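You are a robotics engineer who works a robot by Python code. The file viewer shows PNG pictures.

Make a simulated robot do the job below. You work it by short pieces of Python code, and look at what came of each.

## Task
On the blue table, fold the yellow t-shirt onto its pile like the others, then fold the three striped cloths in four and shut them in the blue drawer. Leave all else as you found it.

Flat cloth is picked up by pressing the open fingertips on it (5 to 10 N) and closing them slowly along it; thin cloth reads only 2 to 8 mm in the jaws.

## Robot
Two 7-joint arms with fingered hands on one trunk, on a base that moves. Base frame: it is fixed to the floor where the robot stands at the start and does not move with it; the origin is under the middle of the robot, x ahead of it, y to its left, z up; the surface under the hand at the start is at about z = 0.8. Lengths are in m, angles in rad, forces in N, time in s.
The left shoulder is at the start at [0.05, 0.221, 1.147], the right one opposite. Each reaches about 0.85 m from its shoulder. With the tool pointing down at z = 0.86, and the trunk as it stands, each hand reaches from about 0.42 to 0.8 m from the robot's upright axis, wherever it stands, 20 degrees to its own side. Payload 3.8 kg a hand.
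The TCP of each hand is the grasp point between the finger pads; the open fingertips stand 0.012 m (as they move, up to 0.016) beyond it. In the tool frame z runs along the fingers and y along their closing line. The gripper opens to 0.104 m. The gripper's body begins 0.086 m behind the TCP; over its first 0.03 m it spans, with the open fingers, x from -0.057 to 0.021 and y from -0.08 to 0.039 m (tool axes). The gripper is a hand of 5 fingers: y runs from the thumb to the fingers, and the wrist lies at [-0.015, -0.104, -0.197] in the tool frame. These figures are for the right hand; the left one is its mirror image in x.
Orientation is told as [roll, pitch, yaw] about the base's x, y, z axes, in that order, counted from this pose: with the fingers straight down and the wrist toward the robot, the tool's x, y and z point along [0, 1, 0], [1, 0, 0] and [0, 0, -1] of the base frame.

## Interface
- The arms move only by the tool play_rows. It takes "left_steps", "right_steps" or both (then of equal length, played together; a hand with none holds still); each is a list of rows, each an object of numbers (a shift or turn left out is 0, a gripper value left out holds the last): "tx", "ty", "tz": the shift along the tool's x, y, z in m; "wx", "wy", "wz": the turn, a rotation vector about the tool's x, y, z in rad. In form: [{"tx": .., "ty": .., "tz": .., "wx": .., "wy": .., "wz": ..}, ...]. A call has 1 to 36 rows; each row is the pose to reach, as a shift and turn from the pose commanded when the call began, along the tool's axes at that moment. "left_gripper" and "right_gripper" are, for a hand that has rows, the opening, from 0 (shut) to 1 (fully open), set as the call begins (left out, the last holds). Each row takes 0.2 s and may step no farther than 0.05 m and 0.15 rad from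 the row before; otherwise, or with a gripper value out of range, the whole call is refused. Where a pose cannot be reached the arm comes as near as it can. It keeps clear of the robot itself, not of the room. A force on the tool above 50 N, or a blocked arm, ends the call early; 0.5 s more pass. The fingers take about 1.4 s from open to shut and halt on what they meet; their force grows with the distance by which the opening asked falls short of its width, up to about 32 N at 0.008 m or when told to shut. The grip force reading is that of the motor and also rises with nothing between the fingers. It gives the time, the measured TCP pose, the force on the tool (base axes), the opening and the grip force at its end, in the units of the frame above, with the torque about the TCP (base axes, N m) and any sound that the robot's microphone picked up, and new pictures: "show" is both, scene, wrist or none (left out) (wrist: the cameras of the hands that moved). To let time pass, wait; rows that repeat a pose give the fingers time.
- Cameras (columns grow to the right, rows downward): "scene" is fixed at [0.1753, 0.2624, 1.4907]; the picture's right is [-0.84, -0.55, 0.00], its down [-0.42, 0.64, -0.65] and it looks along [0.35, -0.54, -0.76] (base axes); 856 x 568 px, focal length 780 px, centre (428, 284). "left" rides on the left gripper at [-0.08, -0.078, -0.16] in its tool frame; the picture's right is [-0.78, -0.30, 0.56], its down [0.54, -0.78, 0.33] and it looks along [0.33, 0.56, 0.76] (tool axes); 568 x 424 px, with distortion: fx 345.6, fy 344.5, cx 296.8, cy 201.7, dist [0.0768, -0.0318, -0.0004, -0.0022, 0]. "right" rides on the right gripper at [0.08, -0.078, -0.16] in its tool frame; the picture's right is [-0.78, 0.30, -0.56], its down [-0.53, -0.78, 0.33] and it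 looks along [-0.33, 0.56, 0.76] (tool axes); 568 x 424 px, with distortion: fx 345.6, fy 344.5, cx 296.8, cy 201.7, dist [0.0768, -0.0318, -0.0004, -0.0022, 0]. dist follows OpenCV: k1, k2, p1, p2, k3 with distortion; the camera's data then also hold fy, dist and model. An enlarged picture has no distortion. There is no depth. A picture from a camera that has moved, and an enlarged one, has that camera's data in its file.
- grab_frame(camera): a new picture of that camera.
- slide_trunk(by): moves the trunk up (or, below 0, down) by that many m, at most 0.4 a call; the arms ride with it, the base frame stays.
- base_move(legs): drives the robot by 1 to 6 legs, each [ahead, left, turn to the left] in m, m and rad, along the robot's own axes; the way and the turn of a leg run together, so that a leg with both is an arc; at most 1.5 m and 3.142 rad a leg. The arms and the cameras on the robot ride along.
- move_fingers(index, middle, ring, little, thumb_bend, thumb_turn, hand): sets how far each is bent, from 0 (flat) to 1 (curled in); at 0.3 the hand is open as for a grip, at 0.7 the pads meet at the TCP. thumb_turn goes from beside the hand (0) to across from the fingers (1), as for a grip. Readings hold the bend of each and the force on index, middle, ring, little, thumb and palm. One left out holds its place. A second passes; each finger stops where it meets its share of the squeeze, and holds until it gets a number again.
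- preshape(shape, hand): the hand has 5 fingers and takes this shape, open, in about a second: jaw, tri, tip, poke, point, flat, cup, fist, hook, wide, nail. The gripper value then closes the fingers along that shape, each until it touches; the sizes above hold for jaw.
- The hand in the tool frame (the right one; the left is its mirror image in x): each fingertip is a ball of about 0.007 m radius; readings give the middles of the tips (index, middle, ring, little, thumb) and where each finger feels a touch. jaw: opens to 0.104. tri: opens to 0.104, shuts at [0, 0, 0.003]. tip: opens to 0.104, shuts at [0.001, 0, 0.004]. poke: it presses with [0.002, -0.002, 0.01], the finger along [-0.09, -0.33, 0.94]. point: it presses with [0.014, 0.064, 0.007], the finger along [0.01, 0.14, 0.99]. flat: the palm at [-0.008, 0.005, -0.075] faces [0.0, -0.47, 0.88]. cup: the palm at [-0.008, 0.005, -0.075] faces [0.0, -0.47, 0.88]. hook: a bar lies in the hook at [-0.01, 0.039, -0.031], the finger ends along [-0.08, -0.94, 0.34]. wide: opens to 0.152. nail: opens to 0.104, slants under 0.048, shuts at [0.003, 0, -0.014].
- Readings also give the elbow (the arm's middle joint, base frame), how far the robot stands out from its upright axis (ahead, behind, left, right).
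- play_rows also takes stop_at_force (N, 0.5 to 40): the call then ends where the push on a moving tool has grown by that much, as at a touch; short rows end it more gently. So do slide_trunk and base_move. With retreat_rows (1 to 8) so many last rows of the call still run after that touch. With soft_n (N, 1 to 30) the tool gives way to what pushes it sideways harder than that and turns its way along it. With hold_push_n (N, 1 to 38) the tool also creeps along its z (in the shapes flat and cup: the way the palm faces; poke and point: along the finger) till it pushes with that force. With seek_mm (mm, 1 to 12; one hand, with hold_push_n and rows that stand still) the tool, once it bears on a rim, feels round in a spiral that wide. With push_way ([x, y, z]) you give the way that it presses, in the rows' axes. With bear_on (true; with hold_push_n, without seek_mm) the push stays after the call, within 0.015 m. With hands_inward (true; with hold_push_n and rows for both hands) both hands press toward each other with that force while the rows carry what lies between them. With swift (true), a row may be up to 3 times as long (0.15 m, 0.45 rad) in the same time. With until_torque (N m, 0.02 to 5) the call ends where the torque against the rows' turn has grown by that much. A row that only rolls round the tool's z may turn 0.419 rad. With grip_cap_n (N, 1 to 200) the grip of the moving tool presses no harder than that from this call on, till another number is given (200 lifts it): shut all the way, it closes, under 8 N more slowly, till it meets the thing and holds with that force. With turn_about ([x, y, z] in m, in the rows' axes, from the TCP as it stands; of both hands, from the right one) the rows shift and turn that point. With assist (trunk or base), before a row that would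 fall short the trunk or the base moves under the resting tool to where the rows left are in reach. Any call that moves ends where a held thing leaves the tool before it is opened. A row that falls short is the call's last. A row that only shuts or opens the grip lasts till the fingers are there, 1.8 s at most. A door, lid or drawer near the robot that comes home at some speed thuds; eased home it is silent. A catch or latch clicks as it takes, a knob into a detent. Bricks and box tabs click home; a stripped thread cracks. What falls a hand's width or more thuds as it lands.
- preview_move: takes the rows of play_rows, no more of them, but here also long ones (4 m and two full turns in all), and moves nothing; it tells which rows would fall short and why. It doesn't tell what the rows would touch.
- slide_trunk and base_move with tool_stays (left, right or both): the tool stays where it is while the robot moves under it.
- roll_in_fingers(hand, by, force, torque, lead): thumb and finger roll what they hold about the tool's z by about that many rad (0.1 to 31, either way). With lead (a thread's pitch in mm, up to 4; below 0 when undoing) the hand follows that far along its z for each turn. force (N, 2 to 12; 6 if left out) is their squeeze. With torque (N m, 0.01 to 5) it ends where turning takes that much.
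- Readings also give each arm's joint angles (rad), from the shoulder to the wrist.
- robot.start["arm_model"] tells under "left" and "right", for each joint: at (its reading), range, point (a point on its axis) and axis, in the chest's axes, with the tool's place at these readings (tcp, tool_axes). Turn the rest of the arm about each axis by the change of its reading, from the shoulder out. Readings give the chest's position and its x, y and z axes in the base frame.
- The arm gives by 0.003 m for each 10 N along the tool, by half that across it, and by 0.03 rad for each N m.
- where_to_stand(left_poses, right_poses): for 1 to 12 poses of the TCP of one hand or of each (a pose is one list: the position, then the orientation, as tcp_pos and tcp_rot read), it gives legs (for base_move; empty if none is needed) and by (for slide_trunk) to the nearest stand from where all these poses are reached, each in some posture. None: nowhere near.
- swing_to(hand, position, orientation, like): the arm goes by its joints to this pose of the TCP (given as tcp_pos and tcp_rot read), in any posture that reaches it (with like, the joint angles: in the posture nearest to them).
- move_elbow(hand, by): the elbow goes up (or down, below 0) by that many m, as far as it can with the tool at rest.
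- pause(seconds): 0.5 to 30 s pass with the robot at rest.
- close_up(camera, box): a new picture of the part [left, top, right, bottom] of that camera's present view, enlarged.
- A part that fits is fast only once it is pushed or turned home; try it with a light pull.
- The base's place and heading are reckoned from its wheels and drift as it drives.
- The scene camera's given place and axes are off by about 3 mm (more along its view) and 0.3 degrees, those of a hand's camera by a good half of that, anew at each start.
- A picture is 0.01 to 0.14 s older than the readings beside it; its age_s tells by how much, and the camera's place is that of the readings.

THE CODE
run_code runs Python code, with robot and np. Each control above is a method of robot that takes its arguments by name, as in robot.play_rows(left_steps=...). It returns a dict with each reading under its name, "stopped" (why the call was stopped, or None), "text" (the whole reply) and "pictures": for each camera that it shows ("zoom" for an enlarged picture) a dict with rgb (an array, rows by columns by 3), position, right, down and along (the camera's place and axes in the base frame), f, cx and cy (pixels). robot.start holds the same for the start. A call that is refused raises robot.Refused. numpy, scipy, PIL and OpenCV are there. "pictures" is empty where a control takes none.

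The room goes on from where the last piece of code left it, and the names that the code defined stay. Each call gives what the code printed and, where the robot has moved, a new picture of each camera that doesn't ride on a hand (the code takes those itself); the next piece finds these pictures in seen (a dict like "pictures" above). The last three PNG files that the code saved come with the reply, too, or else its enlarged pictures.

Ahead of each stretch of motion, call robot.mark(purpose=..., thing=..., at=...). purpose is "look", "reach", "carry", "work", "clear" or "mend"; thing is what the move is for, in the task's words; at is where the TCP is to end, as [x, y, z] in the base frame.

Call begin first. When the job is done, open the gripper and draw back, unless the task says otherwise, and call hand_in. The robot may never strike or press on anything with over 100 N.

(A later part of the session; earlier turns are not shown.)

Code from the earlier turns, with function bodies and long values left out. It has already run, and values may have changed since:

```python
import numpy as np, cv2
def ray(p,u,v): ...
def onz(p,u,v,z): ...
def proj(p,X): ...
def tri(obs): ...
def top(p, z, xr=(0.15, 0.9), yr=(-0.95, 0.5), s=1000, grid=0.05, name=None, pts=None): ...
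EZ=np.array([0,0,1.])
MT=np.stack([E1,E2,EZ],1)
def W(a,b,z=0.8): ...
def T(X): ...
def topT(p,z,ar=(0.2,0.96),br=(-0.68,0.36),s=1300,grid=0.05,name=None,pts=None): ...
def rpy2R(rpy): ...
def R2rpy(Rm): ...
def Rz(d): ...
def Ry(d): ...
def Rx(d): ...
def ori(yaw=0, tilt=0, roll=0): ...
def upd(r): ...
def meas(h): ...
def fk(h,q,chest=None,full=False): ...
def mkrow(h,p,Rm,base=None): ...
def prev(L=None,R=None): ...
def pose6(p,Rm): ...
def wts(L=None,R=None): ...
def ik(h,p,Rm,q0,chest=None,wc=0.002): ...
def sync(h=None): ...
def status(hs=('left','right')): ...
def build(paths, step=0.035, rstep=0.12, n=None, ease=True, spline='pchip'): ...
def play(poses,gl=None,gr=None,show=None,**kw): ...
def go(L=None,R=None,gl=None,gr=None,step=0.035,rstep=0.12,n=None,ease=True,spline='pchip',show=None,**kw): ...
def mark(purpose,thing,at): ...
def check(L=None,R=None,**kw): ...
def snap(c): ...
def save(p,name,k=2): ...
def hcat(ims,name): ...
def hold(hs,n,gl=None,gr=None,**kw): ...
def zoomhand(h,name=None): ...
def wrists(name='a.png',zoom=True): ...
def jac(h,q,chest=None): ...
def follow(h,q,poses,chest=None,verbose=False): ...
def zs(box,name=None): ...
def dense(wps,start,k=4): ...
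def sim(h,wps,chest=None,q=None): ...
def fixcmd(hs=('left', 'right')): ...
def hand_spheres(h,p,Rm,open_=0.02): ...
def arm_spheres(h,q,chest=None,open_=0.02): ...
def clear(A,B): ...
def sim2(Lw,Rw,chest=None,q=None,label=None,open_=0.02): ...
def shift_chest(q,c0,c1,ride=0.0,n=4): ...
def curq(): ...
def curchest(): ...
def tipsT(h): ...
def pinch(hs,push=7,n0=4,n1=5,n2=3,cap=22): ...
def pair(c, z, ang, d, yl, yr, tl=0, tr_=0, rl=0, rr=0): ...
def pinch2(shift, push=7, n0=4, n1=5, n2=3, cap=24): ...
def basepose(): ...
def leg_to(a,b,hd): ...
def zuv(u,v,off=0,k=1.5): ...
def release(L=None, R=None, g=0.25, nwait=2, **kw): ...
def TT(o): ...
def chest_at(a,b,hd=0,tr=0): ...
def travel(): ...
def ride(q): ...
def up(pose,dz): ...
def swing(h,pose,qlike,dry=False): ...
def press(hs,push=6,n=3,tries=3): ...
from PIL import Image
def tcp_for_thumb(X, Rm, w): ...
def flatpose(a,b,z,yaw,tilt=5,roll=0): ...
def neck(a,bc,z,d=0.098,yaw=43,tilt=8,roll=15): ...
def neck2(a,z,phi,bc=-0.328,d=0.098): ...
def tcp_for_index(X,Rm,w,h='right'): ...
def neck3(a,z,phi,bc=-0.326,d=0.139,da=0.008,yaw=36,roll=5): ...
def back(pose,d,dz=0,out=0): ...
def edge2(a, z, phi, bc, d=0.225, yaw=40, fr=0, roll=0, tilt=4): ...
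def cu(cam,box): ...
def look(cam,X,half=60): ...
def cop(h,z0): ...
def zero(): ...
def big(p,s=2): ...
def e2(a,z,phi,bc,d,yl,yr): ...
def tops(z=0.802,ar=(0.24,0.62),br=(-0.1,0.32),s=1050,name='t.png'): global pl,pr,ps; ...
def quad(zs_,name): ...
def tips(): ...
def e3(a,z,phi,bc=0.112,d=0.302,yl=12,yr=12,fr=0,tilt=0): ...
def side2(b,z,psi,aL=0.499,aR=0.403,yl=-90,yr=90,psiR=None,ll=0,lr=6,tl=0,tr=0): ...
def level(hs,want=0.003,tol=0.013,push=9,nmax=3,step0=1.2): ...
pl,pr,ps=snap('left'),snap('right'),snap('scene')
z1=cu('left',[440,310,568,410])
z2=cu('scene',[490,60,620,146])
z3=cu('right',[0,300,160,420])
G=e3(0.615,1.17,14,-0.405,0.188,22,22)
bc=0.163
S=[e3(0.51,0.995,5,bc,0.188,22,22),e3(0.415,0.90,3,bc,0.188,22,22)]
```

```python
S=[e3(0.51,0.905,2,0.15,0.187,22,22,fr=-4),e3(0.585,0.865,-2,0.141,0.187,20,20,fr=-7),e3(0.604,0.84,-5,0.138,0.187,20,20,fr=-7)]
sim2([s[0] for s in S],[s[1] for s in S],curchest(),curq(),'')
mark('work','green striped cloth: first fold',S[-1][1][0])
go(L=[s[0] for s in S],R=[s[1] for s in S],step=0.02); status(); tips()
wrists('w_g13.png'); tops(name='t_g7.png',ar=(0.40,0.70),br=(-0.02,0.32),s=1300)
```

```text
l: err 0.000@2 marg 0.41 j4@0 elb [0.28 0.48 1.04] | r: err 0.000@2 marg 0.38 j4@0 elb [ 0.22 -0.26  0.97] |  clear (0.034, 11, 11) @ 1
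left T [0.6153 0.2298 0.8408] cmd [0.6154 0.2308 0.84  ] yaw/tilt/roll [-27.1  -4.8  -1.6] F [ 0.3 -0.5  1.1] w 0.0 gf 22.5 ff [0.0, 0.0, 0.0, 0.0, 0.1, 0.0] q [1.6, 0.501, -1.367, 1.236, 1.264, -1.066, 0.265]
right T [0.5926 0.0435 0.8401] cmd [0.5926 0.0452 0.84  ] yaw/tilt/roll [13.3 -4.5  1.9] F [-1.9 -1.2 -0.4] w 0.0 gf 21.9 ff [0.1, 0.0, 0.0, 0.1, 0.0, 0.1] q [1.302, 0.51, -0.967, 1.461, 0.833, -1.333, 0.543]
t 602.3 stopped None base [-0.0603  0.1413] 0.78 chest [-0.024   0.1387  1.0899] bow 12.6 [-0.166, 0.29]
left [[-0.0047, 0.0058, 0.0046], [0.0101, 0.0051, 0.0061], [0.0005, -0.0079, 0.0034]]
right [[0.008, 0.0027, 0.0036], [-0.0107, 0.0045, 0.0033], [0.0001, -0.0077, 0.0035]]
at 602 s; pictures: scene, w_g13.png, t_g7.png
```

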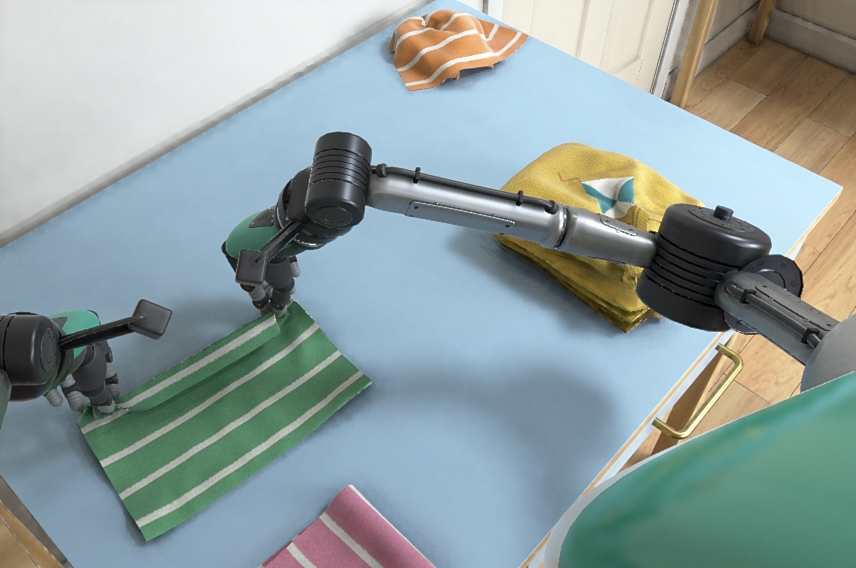

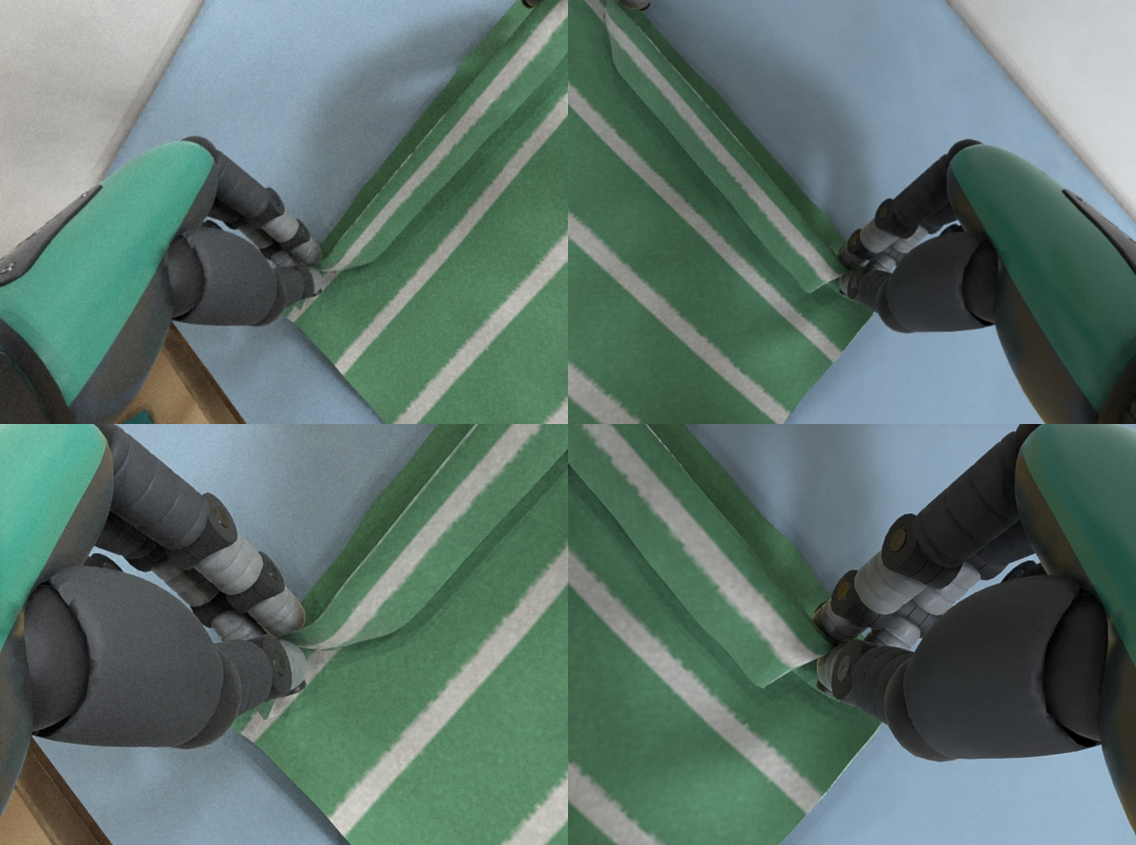

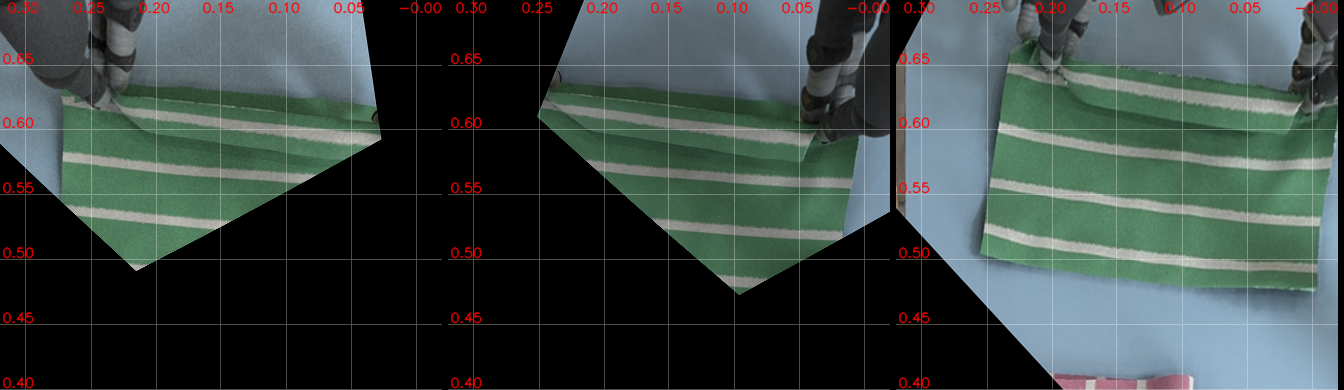

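```python
F0=e3(0.612,0.821,-7,0.137,0.186,15,15,fr=-7); F1=e3(0.668,0.819,0,0.130,0.172,22,22,fr=-7); F2=e3(0.62,0.905,3,0.125,0.20,35,35,fr=-7)
sim2([F0[0],F1[0],F2[0]],[F0[1],F1[1],F2[1]],curchest(),curq(),'',open_=0.035)
go(L=[F0[0]],R=[F0[1]],step=0.012)
mark('clear','green striped cloth',F2[1][0])
release(L=[F0[0],F1[0],F2[0]],R=[F0[1],F1[1],F2[1]],g=0.36,nwait=3,step=0.02); status()
wrists('w_g14.png',zoom=False); tops(name='t_g8.png',ar=(0.42,0.70),br=(-0.03,0.31),s=1300)
```

```text
l: err 0.000@1 marg 0.53 j4@1 elb [0.3  0.42 1.03] | r: err 0.000@1 marg 0.66 j6@0 elb [ 0.27 -0.19  0.97] |  clear (0.016, 11, 11) @ 0
left T [0.6328 0.2233 0.9055] cmd [0.6322 0.2243 0.905 ] yaw/tilt/roll [-42.    2.2   1.9] F [0.1 0.  0.6] w 0.038 gf 0.2 ff [0.0, 0.0, 0.0, 0.0, 0.0, 0.0] q [1.646, 0.503, -1.269, 1.204, 1.391, -1.052, -0.093]
right T [0.6081 0.0238 0.904 ] cmd [0.6078 0.0257 0.905 ] yaw/tilt/roll [28.1  2.8 -1.8] F [-1.3 -1.   0.4] w 0.0384 gf 0.0 ff [0.1, 0.0, 0.0, 0.0, 0.0, 0.0] q [1.367, 0.59, -0.909, 1.492, 0.983, -1.257, 0.216]
t 607.4 stopped None base [-0.0603  0.1413] 0.78 chest [-0.0234  0.1387  1.0899] bow 12.6 [-0.166, 0.29]
at 607 s; pictures: scene, w_g14.png, t_g8.png
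```

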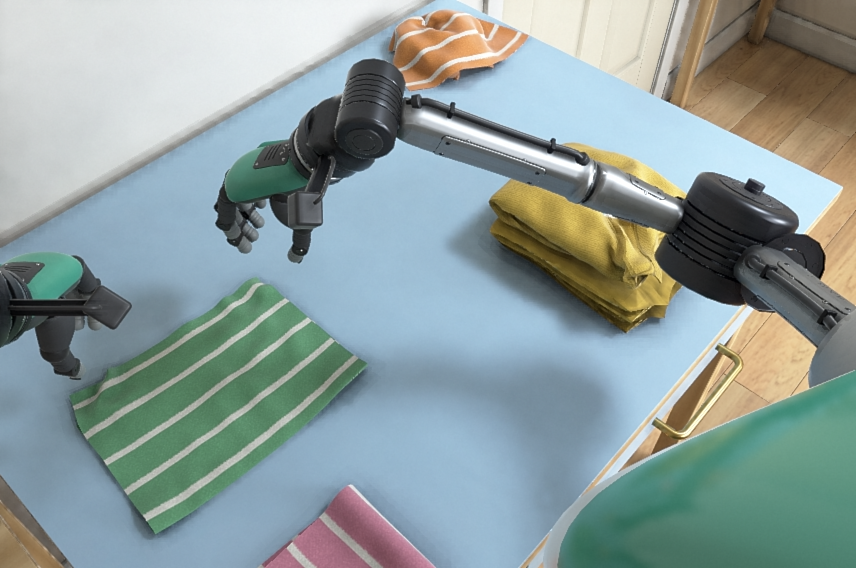

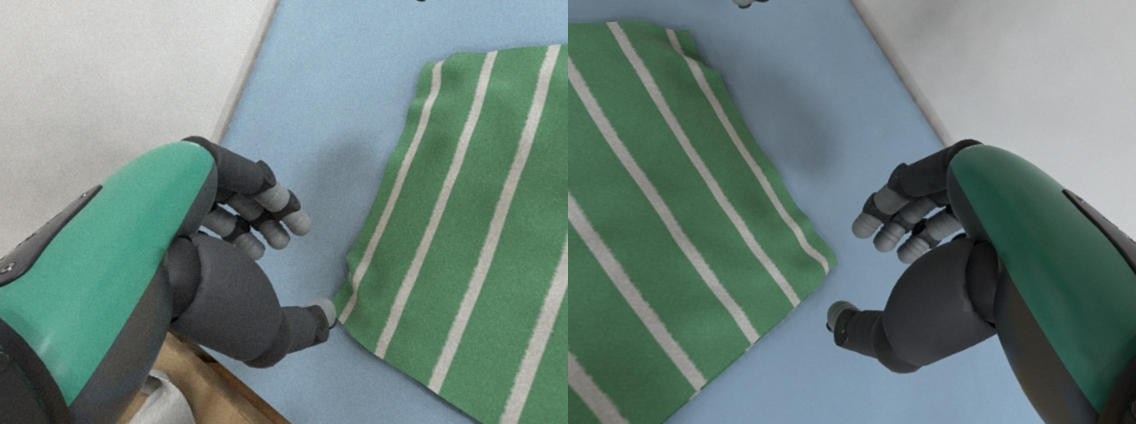

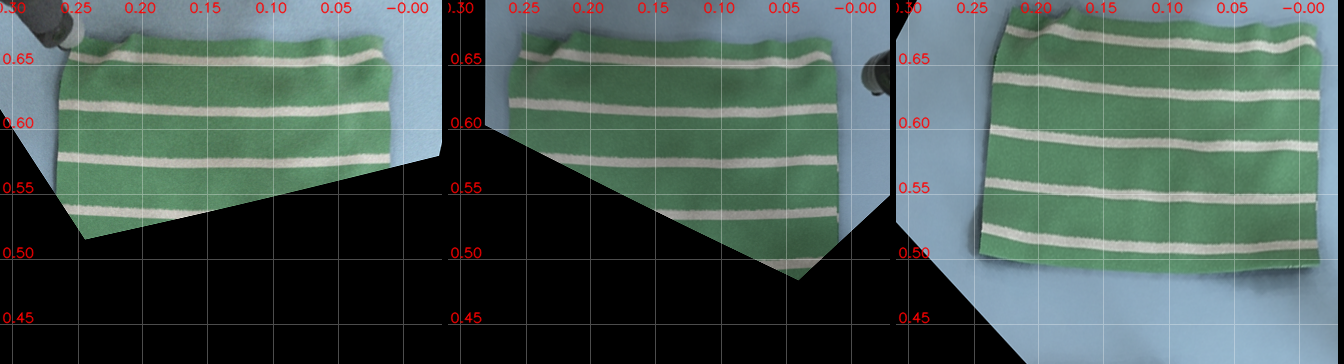

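```python
z1=look('right',(0.62,0.012,0.803),75); z2=look('left',(0.62,0.26,0.803),75); z3=look('scene',(0.63,-0.012,0.803),50); z4=look('scene',(0.63,0.235,0.803),50)
quad([z1,z2,z3,z4],'c_g4.png')
zz=cu('scene',[50,260,390,545])
hcat([topT(z1,0.802,(0.55,0.69),(-0.02,0.10),4000,grid=0.02),topT(z2,0.802,(0.55,0.69),(0.18,0.30),4000,grid=0.02)],'t_g9.png')
g=topT(zz,0.802,(0.46,0.72),(-0.04,0.28),3000,grid=None).astype(float)[...,1]
g=np.clip((g-np.median(g))*6+128,0,255).astype(np.uint8); Image.fromarray(g).save('t_g10.png')
```

```text
at 607 s; pictures: c_g4.png, t_g9.png, t_g10.png
```

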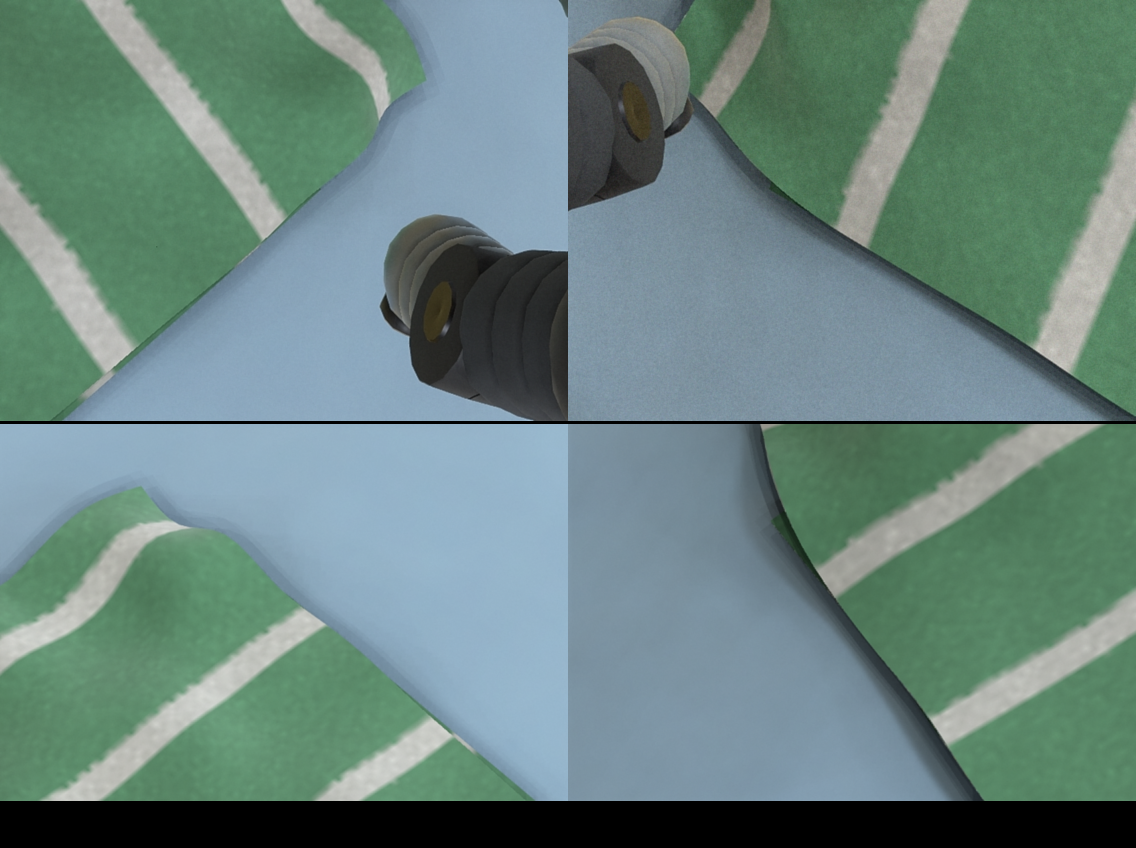

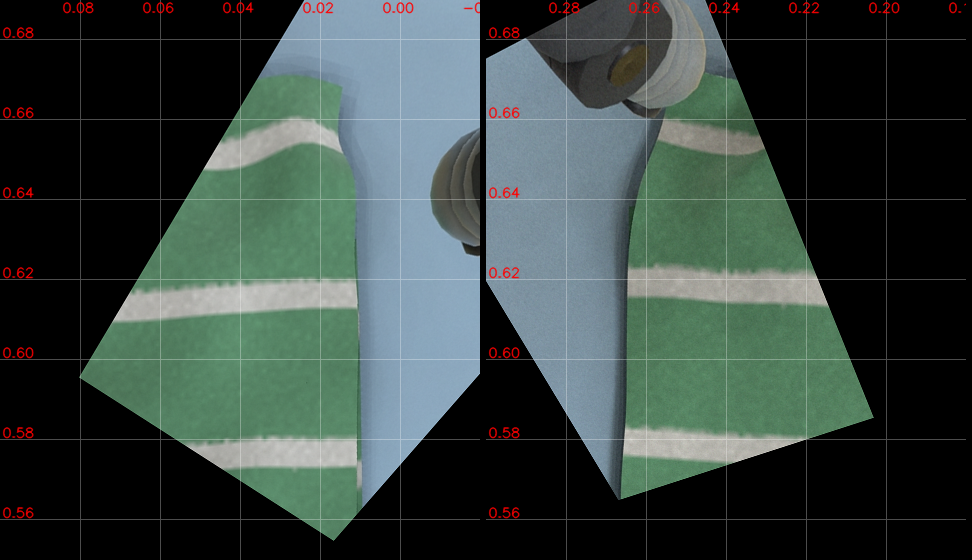

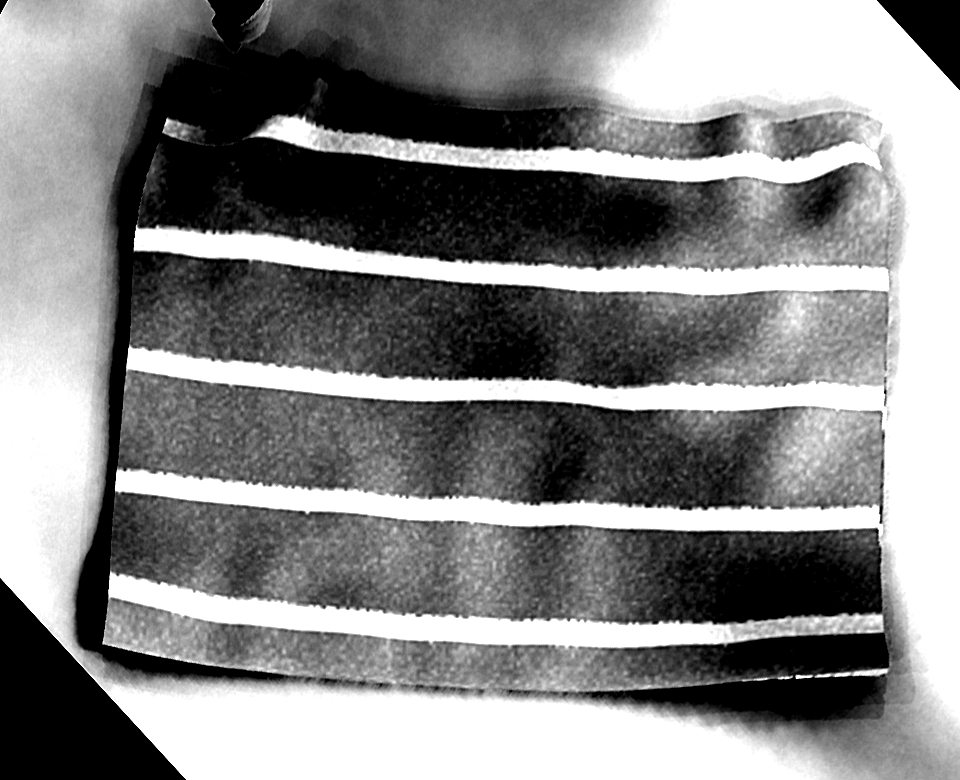

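```python
def al2(a,z,bL=0.215,bR=0.061,y=78,phi=0,tl=0,tr=0):
    Q=MT@Ry(-phi)@MT.T
    return (W(a+0.001,bL,z),Q@ori(-y,tl)),(W(a,bR,z),Q@ori(y,tr))
for ba,tr in [(0.0,-0.059),(-0.01,-0.09),(-0.02,-0.11)]:
    ch=chest_at(ba,0.135,0,tr)
    S=[al2(0.653,0.86,0.23,0.045),al2(0.653,0.812,0.23,0.045),al2(0.653,0.812),al2(0.62,0.905),al2(0.55,0.96),al2(0.485,0.97),al2(0.455,0.945),al2(0.54,0.925),al2(0.62,0.825)]
    sim2([s[0] for s in S],[s[1] for s in S],ch,curq(),str((ba,tr)),open_=0.03)
    for yl,yr in [(-90,90),(-70,80),(-60,70)]:
        S=[side2(0.03,0.87,0,aL=0.618,aR=0.475,yl=yl,yr=yr,lr=0),side2(0.03,0.812,0,aL=0.618,aR=0.475,yl=yl,yr=yr,lr=0),side2(0.13,0.89,8,aL=0.618,aR=0.475,yl=yl,yr=yr,lr=0,psiR=0),side2(0.235,0.825,14,aL=0.618,aR=0.475,yl=yl,yr=yr,lr=0,psiR=5)]
        sim2([s[0] for s in S],[s[1] for s in S],ch,curq(),'   second '+str((yl,yr)),open_=0.03)
```

```text
(0.0, -0.059) l: err 0.000@3 marg 0.51 j4@6 elb [0.33 0.48 1.01] | r: err 0.000@0 marg 0.49 j6@4 elb [ 0.32 -0.19  0.97] |  clear (0.042, 3, 3) @ 2
   second (-90, 90) l: err 0.000@1 marg 0.33 j4@1 elb [0.32 0.48 0.98] | r: err 0.000@0 marg 0.59 j6@0 elb [ 0.24 -0.29  0.95] |  clear (0.028, 3, 4) @ 0
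   second (-70, 80) l: err 0.000@1 marg 0.51 j2@1 elb [0.3  0.52 0.98] | r: err 0.000@0 marg 0.57 j4@0 elb [ 0.33 -0.14  0.95] |  clear (0.023, 11, 7) @ 0
   second (-60, 70) l: err 0.000@1 marg 0.55 j2@1 elb [0.29 0.53 0.98] | r: err 0.000@0 marg 0.50 j4@0 elb [ 0.33 -0.14  0.95] |  clear (0.018, 11, 7) @ 0
(-0.01, -0.09) l: err 0.000@3 marg 0.53 j4@6 elb [0.33 0.48 0.98] | r: err 0.000@0 marg 0.42 j6@5 elb [ 0.33 -0.19  0.95] |  clear (0.042, 3, 3) @ 2
   second (-90, 90) l: err 0.000@0 marg 0.37 j2@0 elb [0.32 0.49 0.96] | r: err 0.000@0 marg 0.52 j6@0 elb [ 0.25 -0.29  0.92] |  clear (0.027, 3, 4) @ 0
   second (-70, 80) l: err 0.000@1 marg 0.52 j2@0 elb [0.3  0.52 0.95] | r: err 0.000@0 marg 0.57 j4@0 elb [ 0.24 -0.3   0.92] |  clear (0.023, 11, 7) @ 0
   second (-60, 70) l: err 0.000@1 marg 0.56 j2@0 elb [0.29 0.53 0.96] | r: err 0.000@0 marg 0.49 j4@0 elb [ 0.23 -0.3   0.93] |  clear (0.018, 11, 7) @ 0
(-0.02, -0.11) l: err 0.000@1 marg 0.55 j6@4 elb [0.33 0.48 0.97] | r: err 0.000@0 marg 0.37 j6@5 elb [ 0.31 -0.22  0.92] |  clear (0.042, 3, 3) @ 2
   second (-90, 90) l: err 0.000@0 marg 0.34 j2@0 elb [0.32 0.48 0.94] | r: err 0.000@0 marg 0.47 j6@0 elb [ 0.26 -0.28  0.9 ] |  clear (0.027, 3, 4) @ 0
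   second (-70, 80) l: err 0.000@1 marg 0.50 j2@0 elb [0.3  0.52 0.94] | r: err 0.000@0 marg 0.53 j6@2 elb [ 0.25 -0.29  0.91] |  clear (0.023, 11, 7) @ 0
   second (-60, 70) l: err 0.000@1 marg 0.54 j2@0 elb [0.29 0.53 0.94] | r: err 0.000@0 marg 0.50 j4@1 elb [ 0.24 -0.3   0.91] |  clear (0.018, 11, 7) @ 0
at 607 s; pictures: none, as the robot has not moved
```

```python
mark('mend','green striped cloth: even out the first fold',W(0.654,0.044,0.812))
upd(robot.base_move(legs=[leg_to(-0.003,0.135,0)],tool_stays='both')); sync()
G1=al2(0.6535,0.85,0.228,0.045,y=80,tl=0.3,tr=-0.6); G2=al2(0.6535,0.8135,0.228,0.045,y=80,tl=0.3,tr=-0.6)
go(L=[G1[0]],R=[G1[1]],gl=0.36,gr=0.36,step=0.03); Z0=zero()
tops(name='t_g11.png',ar=(0.56,0.70),br=(-0.03,0.31),s=1300)
status()
```

```text
left T [0.6551 0.2284 0.8501] cmd [0.6545 0.228  0.85  ] yaw/tilt/roll [-80.2   0.3   0.2] F [0.2 0.4 1. ] w 0.038 gf 0.0 ff [0.1, 0.0, 0.0, 0.0, 0.0, 0.0] q [1.541, 0.442, -1.171, 0.946, 1.754, -1.292, -1.002]
right T [0.6539 0.0456 0.8499] cmd [0.6535 0.045  0.85  ] yaw/tilt/roll [80.  -0.4  0.1] F [0.2 0.6 0.3] w 0.0384 gf 0.0 ff [0.1, 0.0, 0.0, 0.1, 0.0, 0.0] q [1.429, 0.33, -0.885, 0.923, 1.482, -1.412, -0.981]
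t 611.5 stopped None base [0.0023 0.1315] -0.25 chest [0.0331 0.1323 1.0906] bow 12.6 [-0.167, 0.289]
at 612 s; pictures: scene, t_g11.png
```

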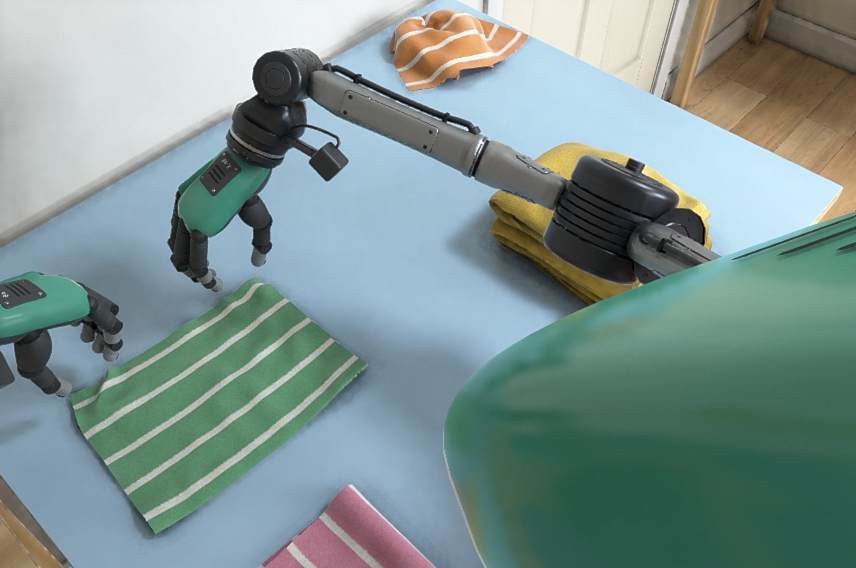

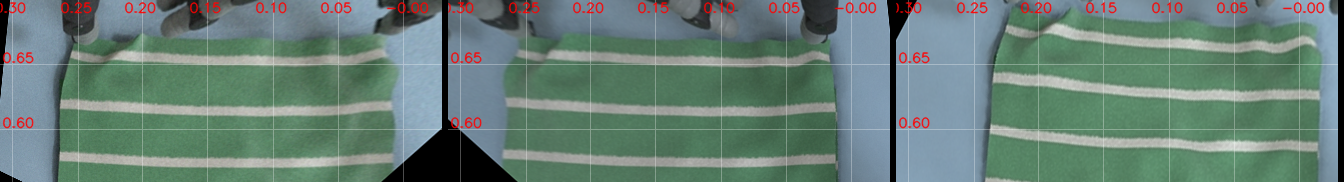

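```python
G2=al2(0.652,0.8135,0.221,0.050,y=80,tl=0.3,tr=-0.6)
go(L=[(G2[0][0]+EZ*0.0015,G2[0][1])],R=[G2[1]],step=0.018)
hold(['left','right'],4,hold_push_n=9); ys=level(['left','right'],want=-0.002); status()
if max(abs(v) for v in ys.values())<0.02:
    pinch2({'left':0.015,'right':0.015},push=9,n0=0,n1=6,cap=20); tips()
wrists('w_g15.png')
```

```text
left Fz 7.4 cop x,y -0.0009 -0.0052 touch [None, None, None, None, [-0.004, -0.0315, 0.012]] tips [[-0.0059, 0.0248, 0.0041], [0.0112, 0.0257, 0.0035], [0.0011, -0.0263, 0.0031]]
right Fz 8.6 cop x,y 0.0046 0.0122 touch [None, None, None, None, [0.0027, -0.0113, 0.0131]] tips [[0.0061, 0.0246, 0.004], [-0.0113, 0.0245, 0.0036], [-0.0002, -0.0271, 0.0032]]
left Fz 9.7 cop x,y -0.0018 -0.0077 touch [None, None, None, None, [-0.004, -0.0315, 0.012]] tips [[-0.0059, 0.0248, 0.0041], [0.0114, 0.0251, 0.004], [-0.0005, -0.0272, 0.0034]]
right Fz 7.6 cop x,y 0.0044 -0.0232 touch [None, None, None, None, [0.0027, -0.0113, 0.0131]] tips [[0.0062, 0.0267, 0.004], [-0.0105, 0.0261, 0.0038], [-0.0004, -0.0258, 0.0034]]
left Fz 5.8 cop x,y 0.0022 0.0022 touch [None, None, None, None, [-0.004, -0.0315, 0.012]] tips [[-0.006, 0.0264, 0.0037], [0.0117, 0.0265, 0.0041], [0.0002, -0.0264, 0.0028]]
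right Fz 7.6 cop x,y 0.0092 -0.0006 touch [None, None, None, None, [0.0027, -0.0113, 0.0131]] tips [[0.0057, 0.0248, 0.0037], [-0.0105, 0.0261, 0.0038], [-0.0008, -0.027, 0.0034]]
left T [0.653  0.2209 0.8118] cmd [0.653  0.2209 0.8118] yaw/tilt/roll [-80.1   0.4   0.4] F [0.8 0.8 6.8] w 0.0361 gf 0.1 ff [0.0, 0.0, 0.0, 0.1, 0.0, 0.1] q [1.477, 0.415, -1.169, 0.922, 1.728, -1.234, -1.037]
right T [0.6523 0.0508 0.8087] cmd [0.6523 0.0508 0.8087] yaw/tilt/roll [80.1  0.1 -0.3] F [-0.1  0.7  7.9] w 0.038 gf 0.1 ff [0.0, 0.1, 0.0, 0.1, 0.1, 0.0] q [1.365, 0.311, -0.885, 0.892, 1.461, -1.349, -1.035]
t 615.7 stopped None base [0.0022 0.1315] -0.25 chest [0.0311 0.1323 1.0905] bow 12.5 [-0.167, 0.289]
  widths [0.0, 0.0]
left T [0.6546 0.2052 0.8121] cmd [0.6546 0.2052 0.8121] yaw/tilt/roll [-80.2   0.4   0.4] F [ 1.3 -3.1  8.7] w 0.0 gf 20.4 ff [0.0, 0.1, 0.0, 0.0, 0.0, 0.0] q [1.484, 0.377, -1.171, 0.897, 1.716, -1.229, -1.026]
right T [0.655  0.0658 0.8098] cmd [0.655  0.0658 0.8098] yaw/tilt/roll [80.1  0.2 -0.4] F [0.3 1.3 9.5] w 0.0 gf 19.8 ff [0.1, 0.0, 0.0, 0.0, 0.0, 0.0] q [1.377, 0.272, -0.888, 0.862, 1.449, -1.337, -1.028]
t 618.5 stopped None base [0.0022 0.1315] -0.25 chest [0.0311 0.1321 1.0906] bow 12.5 [-0.167, 0.289]
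left [[-0.0114, 0.0038, 0.0043], [0.0131, 0.0046, 0.005], [-0.0002, -0.009, 0.0035]]
right [[0.0061, 0.0048, 0.0051], [-0.0125, 0.0022, 0.0051], [0.0005, -0.0098, 0.0041]]
at 619 s; pictures: scene, w_g15.png
```

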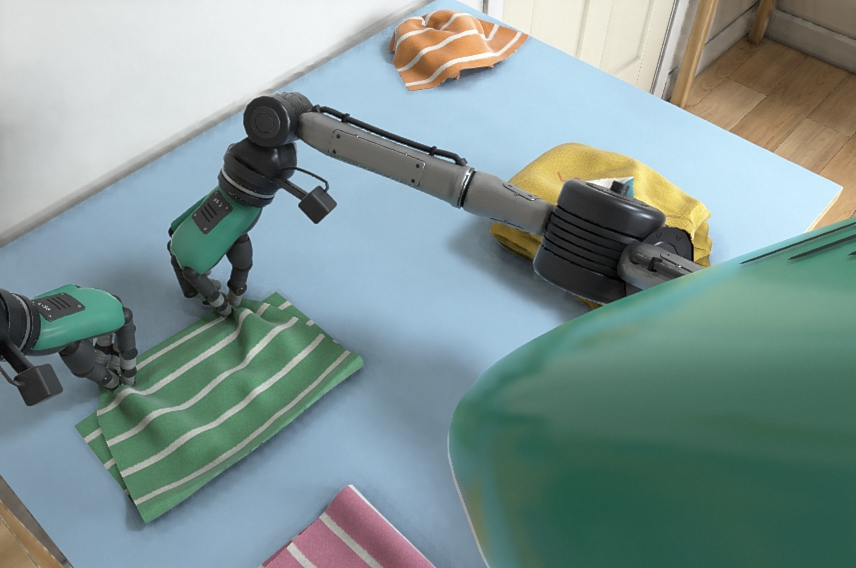

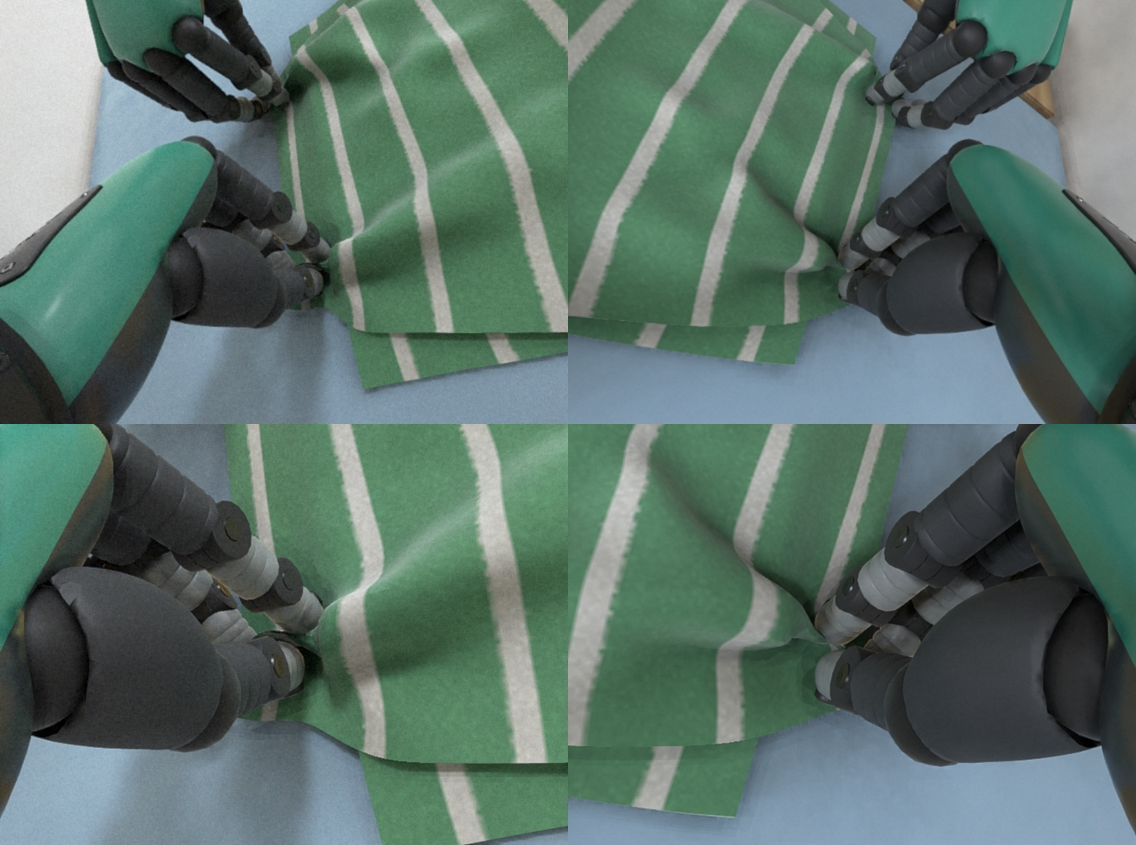

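```python
k=dict(bL=0.204,bR=0.067,y=80)
S=[al2(0.622,0.893,**k),al2(0.555,0.948,**k),al2(0.49,0.963,**k),al2(0.45,0.93,**k),al2(0.53,0.922,**k),al2(0.592,0.872,**k),al2(0.612,0.84,**k)]
sim2([s[0] for s in S],[s[1] for s in S],curchest(),curq(),'')
mark('mend','green striped cloth: lay the top layer again',S[-1][1][0])
go(L=[s[0] for s in S],R=[s[1] for s in S],step=0.025); status(); tips()
wrists('w_g16.png',zoom=False); tops(name='t_g12.png',ar=(0.42,0.70),br=(-0.03,0.31),s=1300)
```

```text
l: err 0.000@0 marg 0.50 j4@3 elb [0.33 0.48 1.01] | r: err 0.000@0 marg 0.46 j6@2 elb [ 0.32 -0.19  0.97] |  clear (0.03, 3, 3) @ 0
left T [0.6124 0.2042 0.8404] cmd [0.613 0.204 0.84 ] yaw/tilt/roll [-79.7  -0.2  -0.4] F [0.1 0.3 1.2] w 0.0 gf 20.0 ff [0.0, 0.0, 0.1, 0.0, 0.0, 0.0] q [1.463, 0.536, -1.161, 1.234, 1.686, -1.239, -0.813]
right T [0.6119 0.0673 0.8403] cmd [0.612 0.067 0.84 ] yaw/tilt/roll [80.  -0.3  0.4] F [0.3 0.5 0.2] w 0.0 gf 19.7 ff [0.1, 0.0, 0.0, 0.0, 0.0, 0.0] q [1.312, 0.414, -0.874, 1.213, 1.447, -1.389, -0.817]
t 624.5 stopped None base [0.0022 0.1315] -0.25 chest [0.0327 0.1321 1.0902] bow 12.6 [-0.167, 0.289]
left [[-0.0065, 0.004, 0.0045], [0.0131, 0.0046, 0.005], [0.0023, -0.0067, 0.0036]]
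right [[0.0075, -0.0002, 0.003], [-0.0117, 0.0014, 0.0034], [-0.0004, 0.0088, -0.0022]]
at 626 s; pictures: scene, w_g16.png, t_g12.png
```

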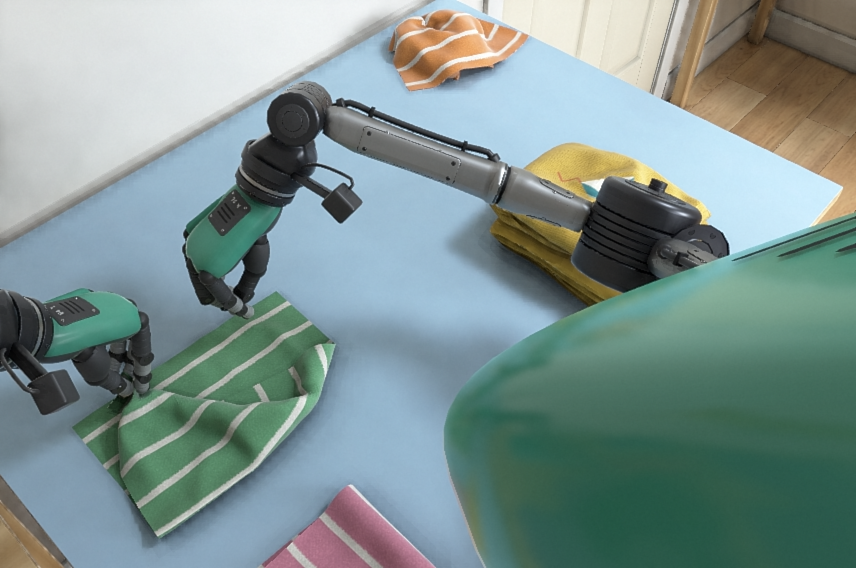

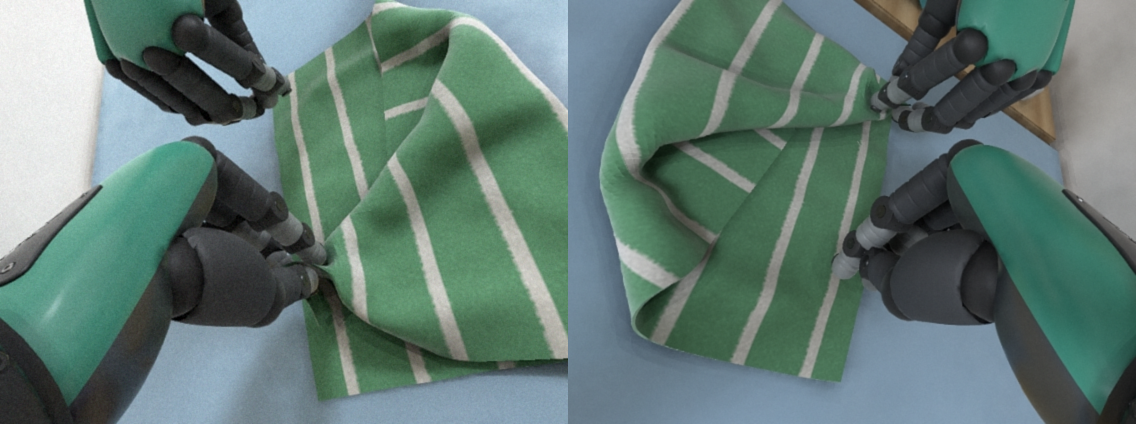

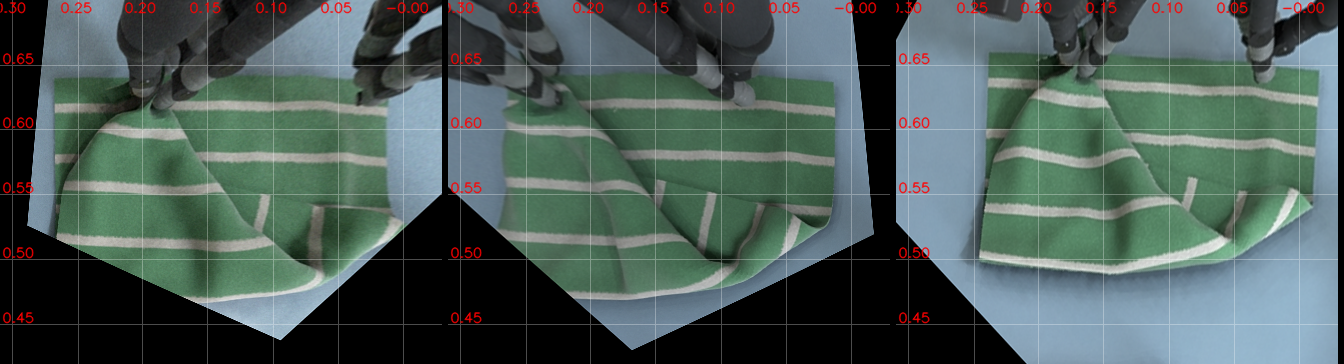

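```python
mark('mend','green striped cloth: take it by its far corners',W(0.62,0.035,0.812))
RL=ori(-14,0.6); RR=ori(14,0.0)
pL=tcp_for_thumb((0.595,0.249,0.81),RL,0.038); pL[2]=0.815
pR=tcp_for_thumb((0.592,0.028,0.81),RR,0.038); pR[2]=0.8135
print(T(pL),T(pR))
l0=(W(0.53,0.19,0.835),ori(-70,0)); r0=(W(0.605,0.045,0.865),ori(55,0))
l1=(W(0.56,0.225,0.875),ori(-45,0)); r1=(W(0.612,0.038,0.86),ori(35,0))
sim2([l0,l1,(pL+EZ*0.04,RL)],[r0,r1,(pR+EZ*0.04,RR)],curchest(),curq(),'',open_=0.038)
go(L=[l0],R=[r0],gr=0.365,step=0.025)
release(L=[l0,l1,(pL+EZ*0.04,RL)],R=[r0,r1,(pR+EZ*0.04,RR)],g=0.365,nwait=3,step=0.03); Z0=zero(); status()
wrists('w_g17.png',zoom=False); tops(name='t_g13.png',ar=(0.44,0.68),br=(-0.03,0.31),s=1300)
```

```text
[0.6212 0.2425 0.815 ] [0.6182 0.0345 0.8135]
 l: err 0.000@0 marg 0.69 j4@1 elb [0.29 0.54 1.  ] | r: err 0.000@0 marg 0.65 j6@2 elb [ 0.3  -0.23  0.96] |  clear (0.035, 11, 11) @ 2
left T [0.6205 0.2432 0.8557] cmd [0.6212 0.2425 0.855 ] yaw/tilt/roll [-13.8   0.1  -0.2] F [ 0.6 -0.4  1.3] w 0.0369 gf 0.1 ff [0.0, 0.0, 0.0, 0.1, 0.0, 0.1] q [1.473, 0.726, -1.253, 1.691, 0.932, -1.197, 0.733]
right T [0.6186 0.0346 0.8538] cmd [0.6182 0.0345 0.8535] yaw/tilt/roll [14.  -0.3 -0. ] F [-1.4 -1.2  0.2] w 0.0372 gf 0.0 ff [0.1, 0.0, 0.0, 0.0, 0.0, 0.0] q [1.218, 0.565, -0.918, 1.674, 0.742, -1.372, 0.597]
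t 631.2 stopped None base [0.0022 0.1315] -0.25 chest [0.0326 0.1323 1.091 ] bow 12.5 [-0.167, 0.289]
at 631 s; pictures: scene, w_g17.png, t_g13.png
```

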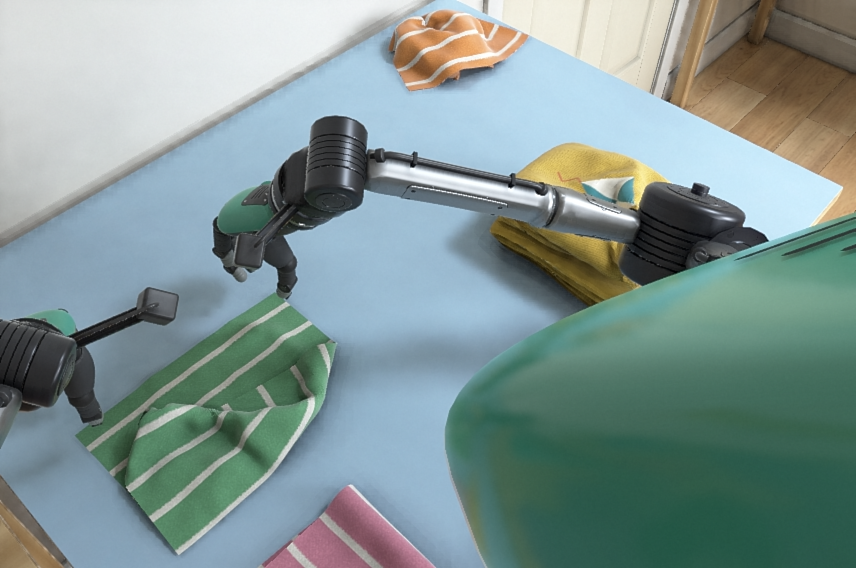

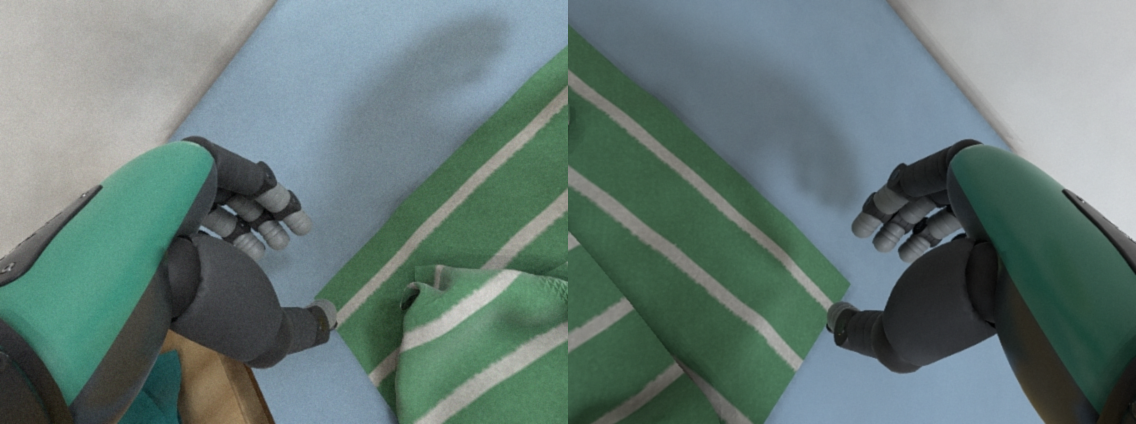

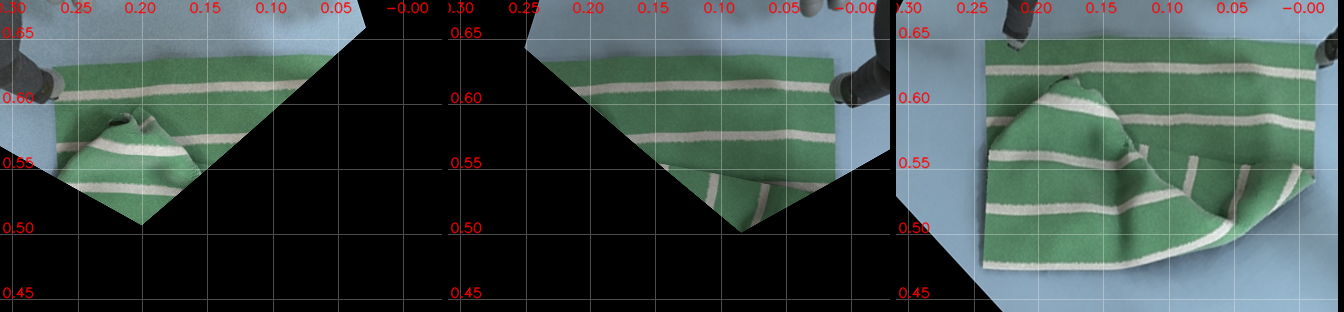

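```python
pL=tcp_for_thumb((0.5865,0.2535,0.81),RL,0.038); pL[2]=0.8145
pR=tcp_for_thumb((0.592,0.027,0.81),RR,0.038); pR[2]=0.813
go(L=[(pL+EZ*0.012,RL),(pL,RL)],R=[(pR+EZ*0.012,RR),(pR,RR)],step=0.018)
hold(['left','right'],4,hold_push_n=9); ys=level(['left','right'],want=-0.002,tol=0.015,step0=0.9); status()
wrists('w_g18.png')
if max(abs(v) for v in ys.values())<0.02:
    pinch2({'left':0.009,'right':0.009},push=9,n0=0,n1=6,cap=22); tips()
wrists('w_g19.png')
```

```text
left Fz 8.7 cop x,y 0.0001 -0.0295 touch [[-0.0103, 0.0276, 0.0124], None, None, None, None] tips [[-0.007, 0.0256, 0.0048], [0.0119, 0.0256, 0.0043], [0.0003, -0.0271, 0.0022]]
right Fz 8.2 cop x,y 0.0074 -0.0298 touch [None, None, None, None, [0.0027, -0.0113, 0.0131]] tips [[0.0058, 0.0263, 0.0043], [-0.0106, 0.0259, 0.0037], [-0.0005, -0.0273, 0.0024]]
left Fz 6.4 cop x,y 0.0045 -0.0293 touch [[-0.0103, 0.0276, 0.0124], None, None, None, None] tips [[-0.0058, 0.0265, 0.0031], [0.0119, 0.0256, 0.0043], [0.0003, -0.0271, 0.0022]]
right Fz 9.7 cop x,y 0.0079 -0.0091 touch [[0.0105, 0.0266, 0.0119], None, None, None, None] tips [[0.0058, 0.0263, 0.0043], [-0.0106, 0.0259, 0.0037], [-0.0005, -0.0273, 0.0024]]
left Fz 7.4 cop x,y -0.0118 -0.0026 touch [[-0.01, 0.0257, 0.0116], None, None, None, None] tips [[-0.0054, 0.0244, 0.0038], [0.0119, 0.0256, 0.0043], [0.0003, -0.0271, 0.0022]]
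right Fz 9.1 cop x,y 0.0081 -0.0067 touch [[0.01, 0.0274, 0.0123], [-0.0072, 0.0247, 0.0119], None, None, None] tips [[0.0058, 0.0263, 0.0043], [-0.0106, 0.0259, 0.0037], [-0.0005, -0.0273, 0.0024]]
left T [0.6116 0.2468 0.8103] cmd [0.6116 0.2468 0.8103] yaw/tilt/roll [-14.1  -1.    0. ] F [ 0.9 -0.1  8.7] w 0.0384 gf 0.0 ff [4.3, 0.3, 0.0, 0.0, 0.0, 0.0] q [1.414, 0.74, -1.302, 1.688, 0.887, -1.127, 0.752]
right T [0.6174 0.0345 0.809 ] cmd [0.6174 0.0345 0.809 ] yaw/tilt/roll [14.1 -1.3  0.1] F [-1.4 -2.   9.3] w 0.038 gf 0.0 ff [1.8, 0.9, 0.0, 0.1, 0.0, 0.1] q [1.152, 0.557, -0.942, 1.63, 0.7, -1.297, 0.59]
t 635.5 stopped None base [0.0022 0.1315] -0.25 chest [0.0311 0.1323 1.0908] bow 12.4 [-0.167, 0.289]
  widths [0.0, 0.0]
left T [0.6201 0.2449 0.8111] cmd [0.6201 0.2449 0.8111] yaw/tilt/roll [-14.1  -1.1  -0. ] F [ 0.1 -1.5  7.1] w 0.0 gf 22.0 ff [0.3, 1.0, 0.1, 0.0, 0.0, 0.0] q [1.421, 0.714, -1.3, 1.648, 0.894, -1.126, 0.735]
right T [0.6261 0.0371 0.8093] cmd [0.6261 0.0371 0.8093] yaw/tilt/roll [14.  -1.1  0.1] F [-2.7 -0.8  7.6] w 0.0 gf 22.0 ff [0.0, 0.0, 0.0, 0.1, 0.0, 0.1] q [1.166, 0.534, -0.944, 1.588, 0.7, -1.285, 0.572]
t 638.3 stopped None base [0.0022 0.1316] -0.13 chest [0.0312 0.1324 1.0908] bow 12.5 [-0.167, 0.289]
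left [[-0.0071, 0.0071, 0.0048], [0.0124, 0.0007, 0.0052], [-0.0014, -0.0054, 0.0025]]
right [[0.0059, 0.0019, 0.0042], [-0.0122, 0.0003, 0.0037], [-0.0008, -0.0062, 0.0029]]
at 638 s; pictures: scene, w_g18.png, w_g19.png
```

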